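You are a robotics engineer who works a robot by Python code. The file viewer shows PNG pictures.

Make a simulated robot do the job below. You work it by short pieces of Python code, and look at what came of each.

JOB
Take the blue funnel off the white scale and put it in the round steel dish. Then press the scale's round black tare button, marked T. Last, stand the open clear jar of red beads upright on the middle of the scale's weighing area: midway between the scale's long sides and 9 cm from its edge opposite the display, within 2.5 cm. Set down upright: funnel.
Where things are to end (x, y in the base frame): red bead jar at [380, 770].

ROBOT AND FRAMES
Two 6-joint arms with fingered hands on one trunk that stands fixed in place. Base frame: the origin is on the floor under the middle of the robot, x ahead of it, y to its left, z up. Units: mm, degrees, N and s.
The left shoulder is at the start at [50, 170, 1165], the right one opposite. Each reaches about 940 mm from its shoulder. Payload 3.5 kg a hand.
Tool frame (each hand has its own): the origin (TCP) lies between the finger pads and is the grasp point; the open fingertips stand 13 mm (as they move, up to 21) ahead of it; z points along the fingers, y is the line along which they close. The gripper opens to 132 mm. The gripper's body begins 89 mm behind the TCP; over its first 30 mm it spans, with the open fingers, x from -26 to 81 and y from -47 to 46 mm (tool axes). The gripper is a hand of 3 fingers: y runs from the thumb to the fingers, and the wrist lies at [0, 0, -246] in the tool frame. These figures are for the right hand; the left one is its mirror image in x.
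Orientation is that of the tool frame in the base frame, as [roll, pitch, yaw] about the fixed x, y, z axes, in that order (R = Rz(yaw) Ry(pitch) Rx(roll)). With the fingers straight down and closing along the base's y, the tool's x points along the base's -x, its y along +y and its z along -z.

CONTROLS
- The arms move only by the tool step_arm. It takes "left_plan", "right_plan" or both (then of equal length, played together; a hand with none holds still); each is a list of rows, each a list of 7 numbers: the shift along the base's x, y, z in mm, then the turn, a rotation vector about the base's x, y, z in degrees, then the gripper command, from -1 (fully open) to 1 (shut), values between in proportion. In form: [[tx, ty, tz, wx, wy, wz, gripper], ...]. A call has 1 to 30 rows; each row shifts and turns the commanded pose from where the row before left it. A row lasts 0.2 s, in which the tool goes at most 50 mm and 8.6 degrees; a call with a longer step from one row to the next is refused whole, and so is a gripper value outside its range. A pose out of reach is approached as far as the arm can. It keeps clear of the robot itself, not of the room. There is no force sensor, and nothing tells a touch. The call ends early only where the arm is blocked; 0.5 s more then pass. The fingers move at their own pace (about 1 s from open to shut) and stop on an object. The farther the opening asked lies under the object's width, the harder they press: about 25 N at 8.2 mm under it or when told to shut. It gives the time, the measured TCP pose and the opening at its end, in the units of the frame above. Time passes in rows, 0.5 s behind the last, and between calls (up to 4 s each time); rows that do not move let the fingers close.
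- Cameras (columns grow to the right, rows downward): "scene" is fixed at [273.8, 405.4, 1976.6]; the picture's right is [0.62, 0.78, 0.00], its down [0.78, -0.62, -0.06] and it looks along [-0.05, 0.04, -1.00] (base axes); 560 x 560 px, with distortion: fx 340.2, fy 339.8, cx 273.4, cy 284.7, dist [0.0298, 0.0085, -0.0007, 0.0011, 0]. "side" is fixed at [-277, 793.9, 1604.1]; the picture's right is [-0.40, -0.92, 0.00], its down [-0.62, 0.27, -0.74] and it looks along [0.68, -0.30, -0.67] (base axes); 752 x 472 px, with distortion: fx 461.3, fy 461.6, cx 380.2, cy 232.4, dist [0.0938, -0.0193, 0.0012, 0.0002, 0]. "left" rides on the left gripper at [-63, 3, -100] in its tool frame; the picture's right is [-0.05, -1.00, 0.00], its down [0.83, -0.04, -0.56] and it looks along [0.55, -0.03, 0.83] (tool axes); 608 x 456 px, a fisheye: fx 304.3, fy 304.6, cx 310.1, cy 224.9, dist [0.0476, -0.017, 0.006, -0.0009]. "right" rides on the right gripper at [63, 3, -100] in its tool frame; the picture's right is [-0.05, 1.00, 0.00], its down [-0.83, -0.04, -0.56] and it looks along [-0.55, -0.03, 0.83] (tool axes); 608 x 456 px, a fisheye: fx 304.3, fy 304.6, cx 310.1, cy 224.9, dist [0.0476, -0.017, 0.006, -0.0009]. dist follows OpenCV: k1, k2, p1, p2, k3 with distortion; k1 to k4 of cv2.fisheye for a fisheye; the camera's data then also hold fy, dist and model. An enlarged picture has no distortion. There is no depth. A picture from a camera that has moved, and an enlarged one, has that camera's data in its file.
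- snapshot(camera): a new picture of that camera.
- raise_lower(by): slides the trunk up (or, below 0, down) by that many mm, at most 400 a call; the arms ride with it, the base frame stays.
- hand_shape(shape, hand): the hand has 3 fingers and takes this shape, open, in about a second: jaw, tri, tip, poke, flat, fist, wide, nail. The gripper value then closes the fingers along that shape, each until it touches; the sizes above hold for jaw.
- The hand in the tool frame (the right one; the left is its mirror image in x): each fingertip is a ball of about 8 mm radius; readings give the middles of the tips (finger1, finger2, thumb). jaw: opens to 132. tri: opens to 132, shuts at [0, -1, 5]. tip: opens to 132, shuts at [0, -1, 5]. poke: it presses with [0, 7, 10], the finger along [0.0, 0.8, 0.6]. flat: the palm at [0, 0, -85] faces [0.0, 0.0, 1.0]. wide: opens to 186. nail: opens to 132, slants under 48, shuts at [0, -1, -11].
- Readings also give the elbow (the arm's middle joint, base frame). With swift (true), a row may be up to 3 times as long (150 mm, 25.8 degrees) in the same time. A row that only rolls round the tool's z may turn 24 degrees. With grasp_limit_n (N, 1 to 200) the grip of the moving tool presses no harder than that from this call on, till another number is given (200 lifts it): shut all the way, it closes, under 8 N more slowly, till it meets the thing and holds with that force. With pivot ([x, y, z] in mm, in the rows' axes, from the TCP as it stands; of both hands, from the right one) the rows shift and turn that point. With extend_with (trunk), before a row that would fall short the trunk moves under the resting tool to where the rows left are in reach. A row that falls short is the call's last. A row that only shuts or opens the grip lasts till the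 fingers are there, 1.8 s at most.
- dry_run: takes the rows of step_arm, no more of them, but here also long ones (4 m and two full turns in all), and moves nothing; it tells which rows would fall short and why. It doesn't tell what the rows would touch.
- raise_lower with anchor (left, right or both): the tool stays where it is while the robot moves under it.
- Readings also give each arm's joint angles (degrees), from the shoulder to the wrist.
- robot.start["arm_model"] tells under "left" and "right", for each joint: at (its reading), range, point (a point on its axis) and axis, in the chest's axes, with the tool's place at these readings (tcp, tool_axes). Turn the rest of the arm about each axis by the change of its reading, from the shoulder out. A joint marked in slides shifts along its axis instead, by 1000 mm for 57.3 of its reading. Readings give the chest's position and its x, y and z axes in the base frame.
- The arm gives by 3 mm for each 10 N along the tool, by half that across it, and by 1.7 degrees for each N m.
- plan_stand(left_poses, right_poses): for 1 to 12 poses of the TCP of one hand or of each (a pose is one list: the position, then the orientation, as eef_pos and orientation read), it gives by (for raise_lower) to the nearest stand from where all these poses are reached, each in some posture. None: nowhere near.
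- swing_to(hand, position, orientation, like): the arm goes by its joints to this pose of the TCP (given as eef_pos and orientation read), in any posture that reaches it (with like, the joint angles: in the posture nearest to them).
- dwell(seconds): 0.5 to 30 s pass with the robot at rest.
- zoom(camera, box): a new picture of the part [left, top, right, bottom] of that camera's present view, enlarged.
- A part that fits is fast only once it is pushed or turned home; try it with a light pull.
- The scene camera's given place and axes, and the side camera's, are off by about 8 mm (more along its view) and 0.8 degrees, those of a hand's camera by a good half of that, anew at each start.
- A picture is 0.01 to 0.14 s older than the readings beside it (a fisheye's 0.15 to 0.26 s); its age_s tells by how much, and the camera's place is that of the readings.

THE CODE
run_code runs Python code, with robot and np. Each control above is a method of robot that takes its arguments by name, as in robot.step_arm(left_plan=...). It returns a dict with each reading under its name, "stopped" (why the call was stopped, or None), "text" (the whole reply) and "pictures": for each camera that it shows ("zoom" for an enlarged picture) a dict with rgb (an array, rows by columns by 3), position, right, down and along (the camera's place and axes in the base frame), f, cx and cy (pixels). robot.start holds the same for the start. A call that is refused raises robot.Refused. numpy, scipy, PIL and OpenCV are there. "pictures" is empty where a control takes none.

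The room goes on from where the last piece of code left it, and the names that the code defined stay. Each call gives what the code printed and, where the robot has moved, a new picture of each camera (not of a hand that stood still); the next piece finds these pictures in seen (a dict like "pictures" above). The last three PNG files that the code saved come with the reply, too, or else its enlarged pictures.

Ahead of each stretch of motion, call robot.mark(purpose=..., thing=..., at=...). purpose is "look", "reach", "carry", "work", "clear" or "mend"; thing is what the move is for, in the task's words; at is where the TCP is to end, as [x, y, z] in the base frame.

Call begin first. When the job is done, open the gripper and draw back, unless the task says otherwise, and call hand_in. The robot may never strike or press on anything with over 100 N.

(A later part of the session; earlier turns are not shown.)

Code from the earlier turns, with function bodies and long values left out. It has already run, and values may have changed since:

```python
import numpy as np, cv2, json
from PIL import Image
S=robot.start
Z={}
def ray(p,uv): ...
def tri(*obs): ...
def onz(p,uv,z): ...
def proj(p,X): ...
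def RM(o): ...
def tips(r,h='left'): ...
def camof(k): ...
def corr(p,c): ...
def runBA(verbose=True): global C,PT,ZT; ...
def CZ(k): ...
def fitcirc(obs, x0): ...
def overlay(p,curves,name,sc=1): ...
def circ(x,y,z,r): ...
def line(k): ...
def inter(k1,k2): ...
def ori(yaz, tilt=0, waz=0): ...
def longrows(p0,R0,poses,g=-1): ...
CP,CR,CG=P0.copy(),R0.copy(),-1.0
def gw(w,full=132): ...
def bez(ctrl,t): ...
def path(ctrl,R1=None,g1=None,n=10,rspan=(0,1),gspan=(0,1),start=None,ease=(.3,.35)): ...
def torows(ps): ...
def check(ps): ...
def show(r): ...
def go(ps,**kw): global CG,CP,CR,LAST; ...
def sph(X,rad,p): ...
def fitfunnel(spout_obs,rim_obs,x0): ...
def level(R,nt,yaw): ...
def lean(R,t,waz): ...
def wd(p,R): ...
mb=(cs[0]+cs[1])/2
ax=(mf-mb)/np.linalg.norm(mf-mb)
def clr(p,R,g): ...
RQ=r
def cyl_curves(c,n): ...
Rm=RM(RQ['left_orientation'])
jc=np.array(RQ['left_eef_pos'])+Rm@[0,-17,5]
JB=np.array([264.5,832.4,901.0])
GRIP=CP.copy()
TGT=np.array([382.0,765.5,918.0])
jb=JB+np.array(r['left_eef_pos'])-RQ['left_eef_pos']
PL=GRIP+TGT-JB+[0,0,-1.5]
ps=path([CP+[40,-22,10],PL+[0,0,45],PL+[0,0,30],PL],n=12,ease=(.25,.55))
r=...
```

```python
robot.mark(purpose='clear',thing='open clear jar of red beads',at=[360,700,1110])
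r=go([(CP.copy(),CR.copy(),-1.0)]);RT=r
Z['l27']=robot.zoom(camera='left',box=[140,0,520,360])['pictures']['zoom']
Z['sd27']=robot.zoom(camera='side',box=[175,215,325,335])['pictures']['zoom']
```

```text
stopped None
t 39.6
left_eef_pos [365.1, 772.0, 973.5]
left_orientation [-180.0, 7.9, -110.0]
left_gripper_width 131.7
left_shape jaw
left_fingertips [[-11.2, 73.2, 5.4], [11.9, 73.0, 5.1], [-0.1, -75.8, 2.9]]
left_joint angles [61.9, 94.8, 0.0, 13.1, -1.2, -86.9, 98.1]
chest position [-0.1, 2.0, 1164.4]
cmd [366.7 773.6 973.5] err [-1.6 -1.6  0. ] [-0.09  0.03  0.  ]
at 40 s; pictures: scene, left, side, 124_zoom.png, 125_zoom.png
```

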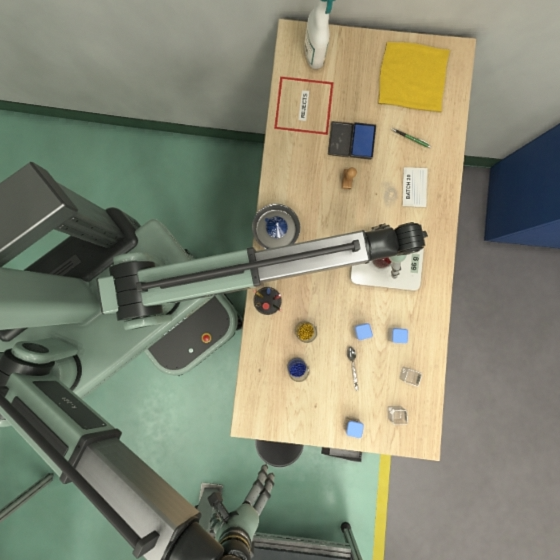

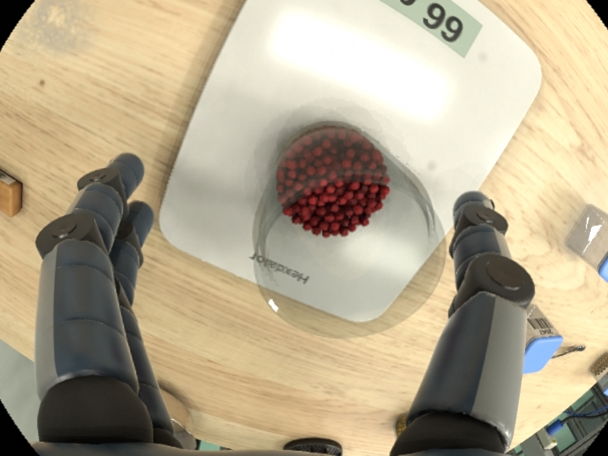

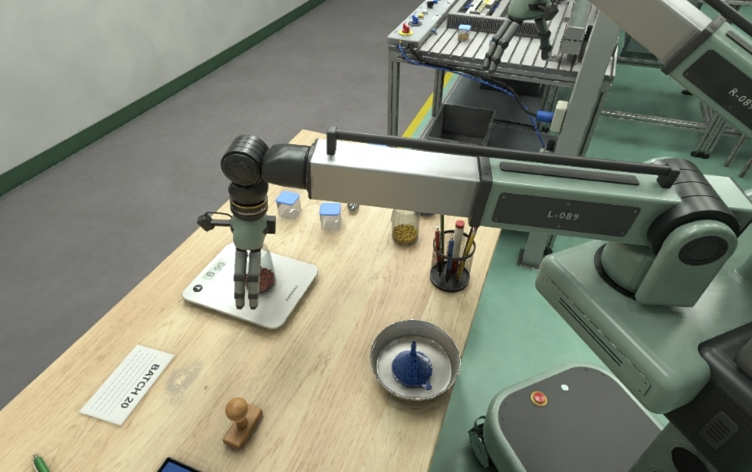

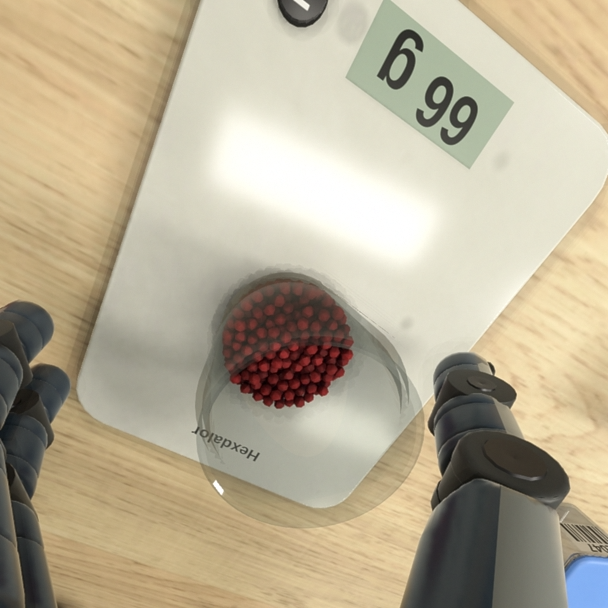

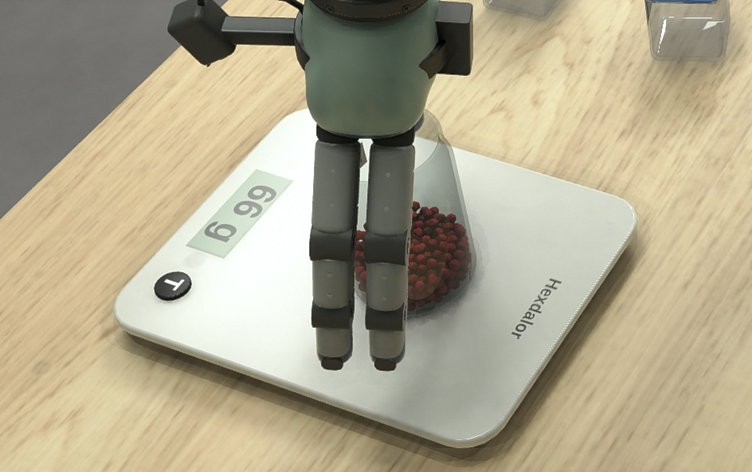

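```python
JC2=np.array([382,765.5])
ps=path([CP+[8,-3,60],CP+[10,-4,125],(385,740,1125),(410,630,1130)],n=11,ease=(.3,.35))
def clr2(p,R):
    T=p+np.array([[-12,74,5],[12,74,5],[0,-75,4]])@R.T
    return (np.hypot(np.maximum(np.hypot(*(T[:,:2]-JC2).T)-29,0),np.maximum(T[:,2]-1010,0))-8).min()
print([(round(wd(p,R)),round(clr2(p,R))) for p,R,g in ps])
robot.mark(purpose='clear',thing='open clear jar of red beads',at=[410,630,1130])
if check(ps) and min(clr2(p,R) for p,R,g in ps)>15:
    r=go(ps)
    Z['sc30']=robot.zoom(camera='scene',box=[340,215,435,305])['pictures']['zoom']
    Z['sd30']=robot.zoom(camera='side',box=[175,215,325,335])['pictures']['zoom']
    Z['sd31']=robot.zoom(camera='side',box=[350,300,490,420])['pictures']['zoom']
```

```text
[(650, 22), (652, 24), (655, 31), (658, 52), (656, 75), (647, 90), (633, 102), (617, 111), (602, 121), (592, 128), (589, 131)]
rows 11 max step 30.2 0.0
every row is in reach
left fingertips at the last pose, as now bent (base frame): [[344.0, 667.0, 1127.0], [337.0, 644.0, 1124.0], [481.0, 605.0, 1127.0]]
stopped None
t 42.4
left_eef_pos [410.0, 629.5, 1130.8]
left_orientation [-180.0, 7.9, -110.0]
left_gripper_width 131.5
left_shape jaw
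left_fingertips [[-11.2, 73.2, 5.4], [11.9, 73.0, 5.1], [0.8, -74.9, 3.8]]
left_joint angles [50.7, 111.0, 0.0, 9.7, -2.8, -103.3, 108.5]
chest position [0.0, 1.8, 1164.4]
cmd [ 410.  630. 1130.] err [ 0.  -0.5  0.8] [-0.09  0.03  0.  ]
at 42 s; pictures: scene, left, side, 129_zoom.png, 130_zoom.png, 131_zoom.png
```

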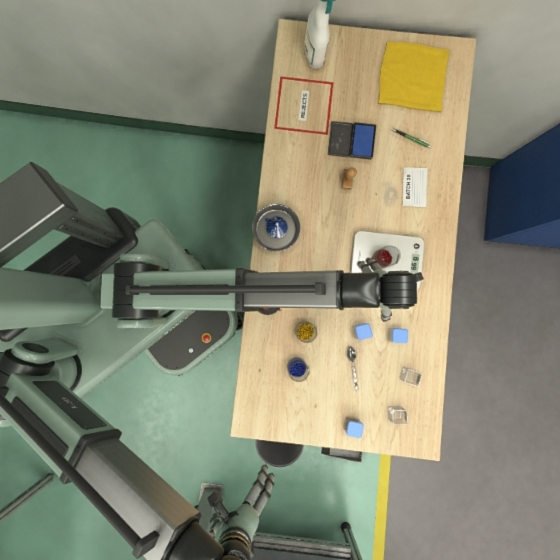

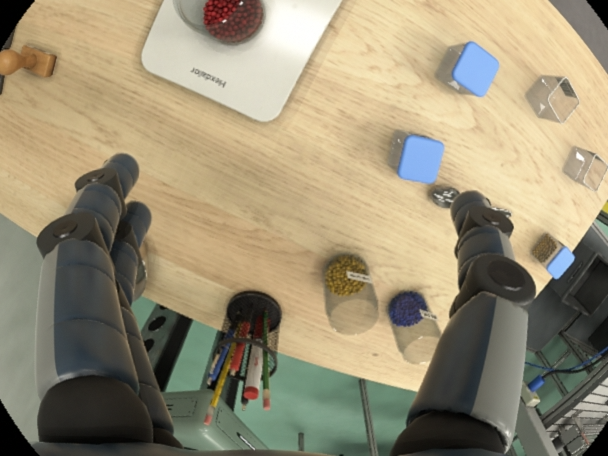

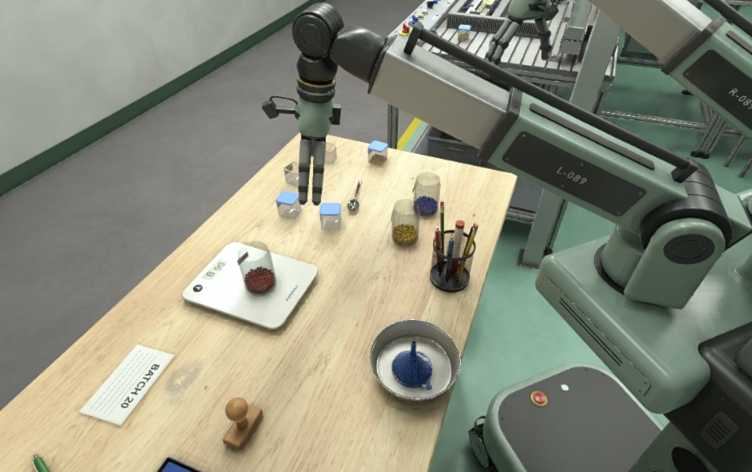

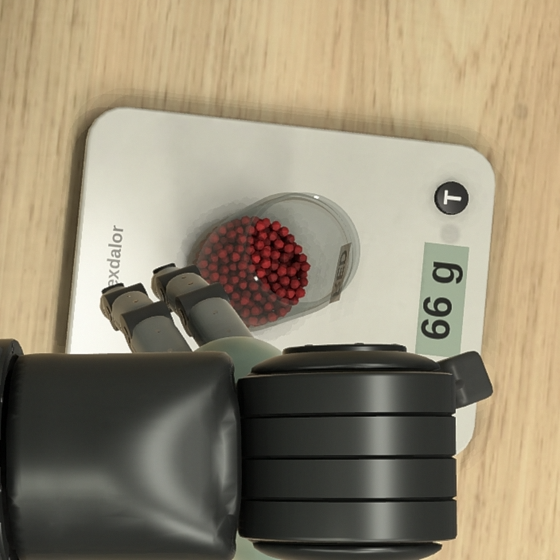

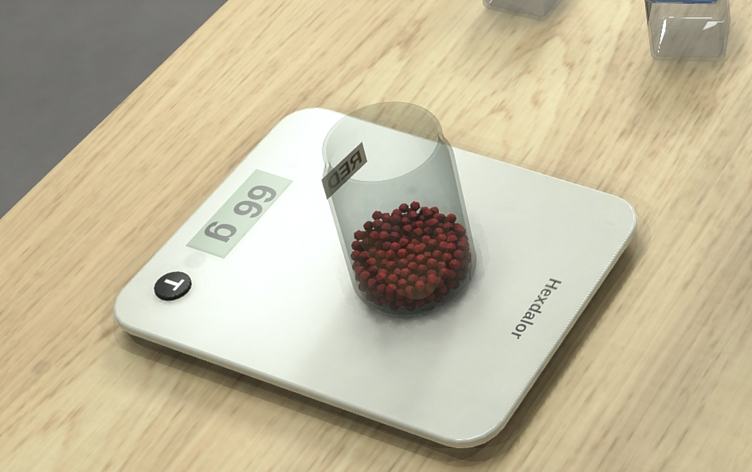

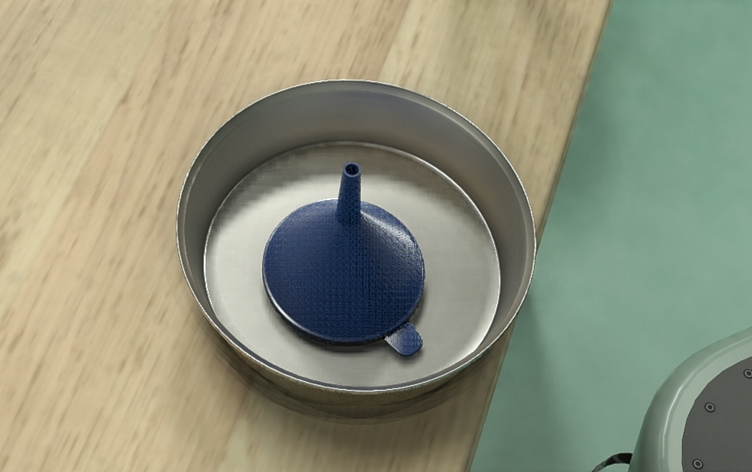

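```python
f=fitcirc([(CZ('sd30'),[(356,285),(400,315),(455,295),(475,255)]),(CZ('sc30'),[(196,262),(258,329)])],[382,765,918,29]);print('foot',f)
g=fitcirc([(CZ('sd30'),[(326,150),(390,102),(441,130),(375,181)]),(CZ('sc30'),[(305,198),(354,250),(256,240)])],[382,765,1009,27]);print('rim',g)
for c in (f[0][:2],g[0][:2]):
    d=c-mb;print('from back edge',round(d@ax,1),'off centre line',round(ax[0]*d[1]-ax[1]*d[0],1),'from given point',np.linalg.norm(c-[380,770]).round(1))
a=S['pictures']['side']['rgb'].astype(float);b=robot.snapshot(camera='side')['pictures']['side']['rgb'].astype(float)
a2=S['pictures']['scene']['rgb'].astype(float);b2=robot.snapshot(camera='scene')['pictures']['scene']['rgb'].astype(float)
df=lambda a,b:np.clip(np.abs(a-b*a.mean()/b.mean())*3,0,255).astype(np.uint8)
Image.fromarray(np.hstack([np.pad(df(a,b),((0,88),(0,0),(0,0))),df(a2,b2)])).save('o1.png')
```

```text
foot (array([383.5, 763.9, 917.1,  28.9]), array([ 0.2,  0.7, -0.1,  2.1, -1.9, -1. ]))
rim (array([ 383. ,  763.4, 1009.3,   26.2]), array([ 0.1,  0.6,  1.1,  0.9,  0.9, -1.3, -2.3]))
from back edge 91.2 off centre line 0.1 from given point 7.0
from back edge 90.5 off centre line 0.1 from given point 7.2
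at 42 s; pictures: o1.png
```

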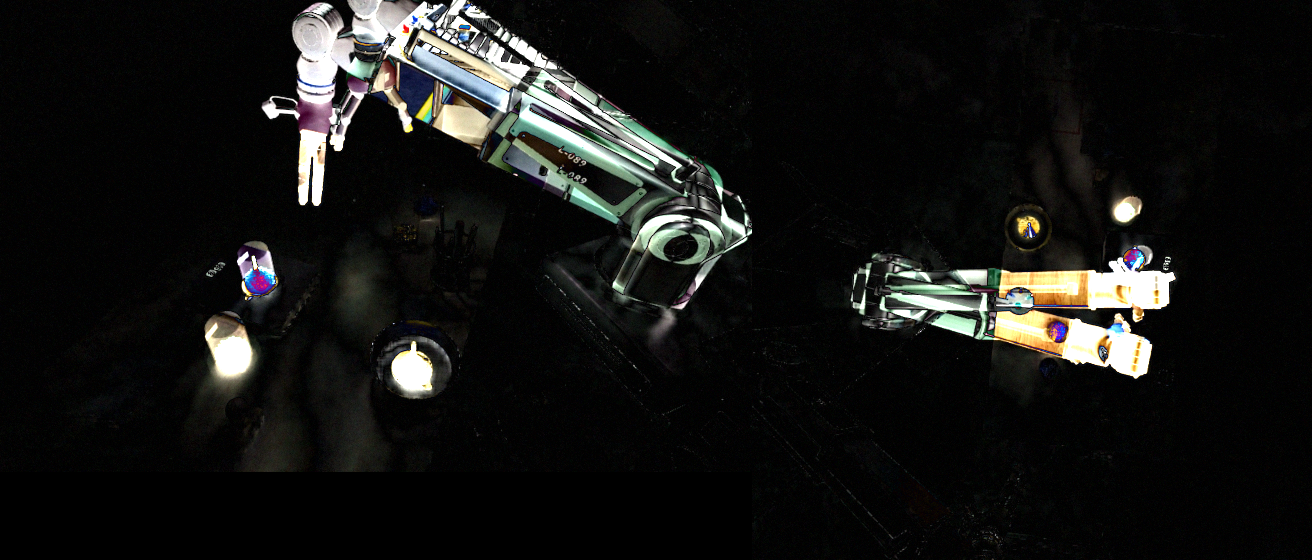

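Request:
hand_in()

```text
Handed in.
```

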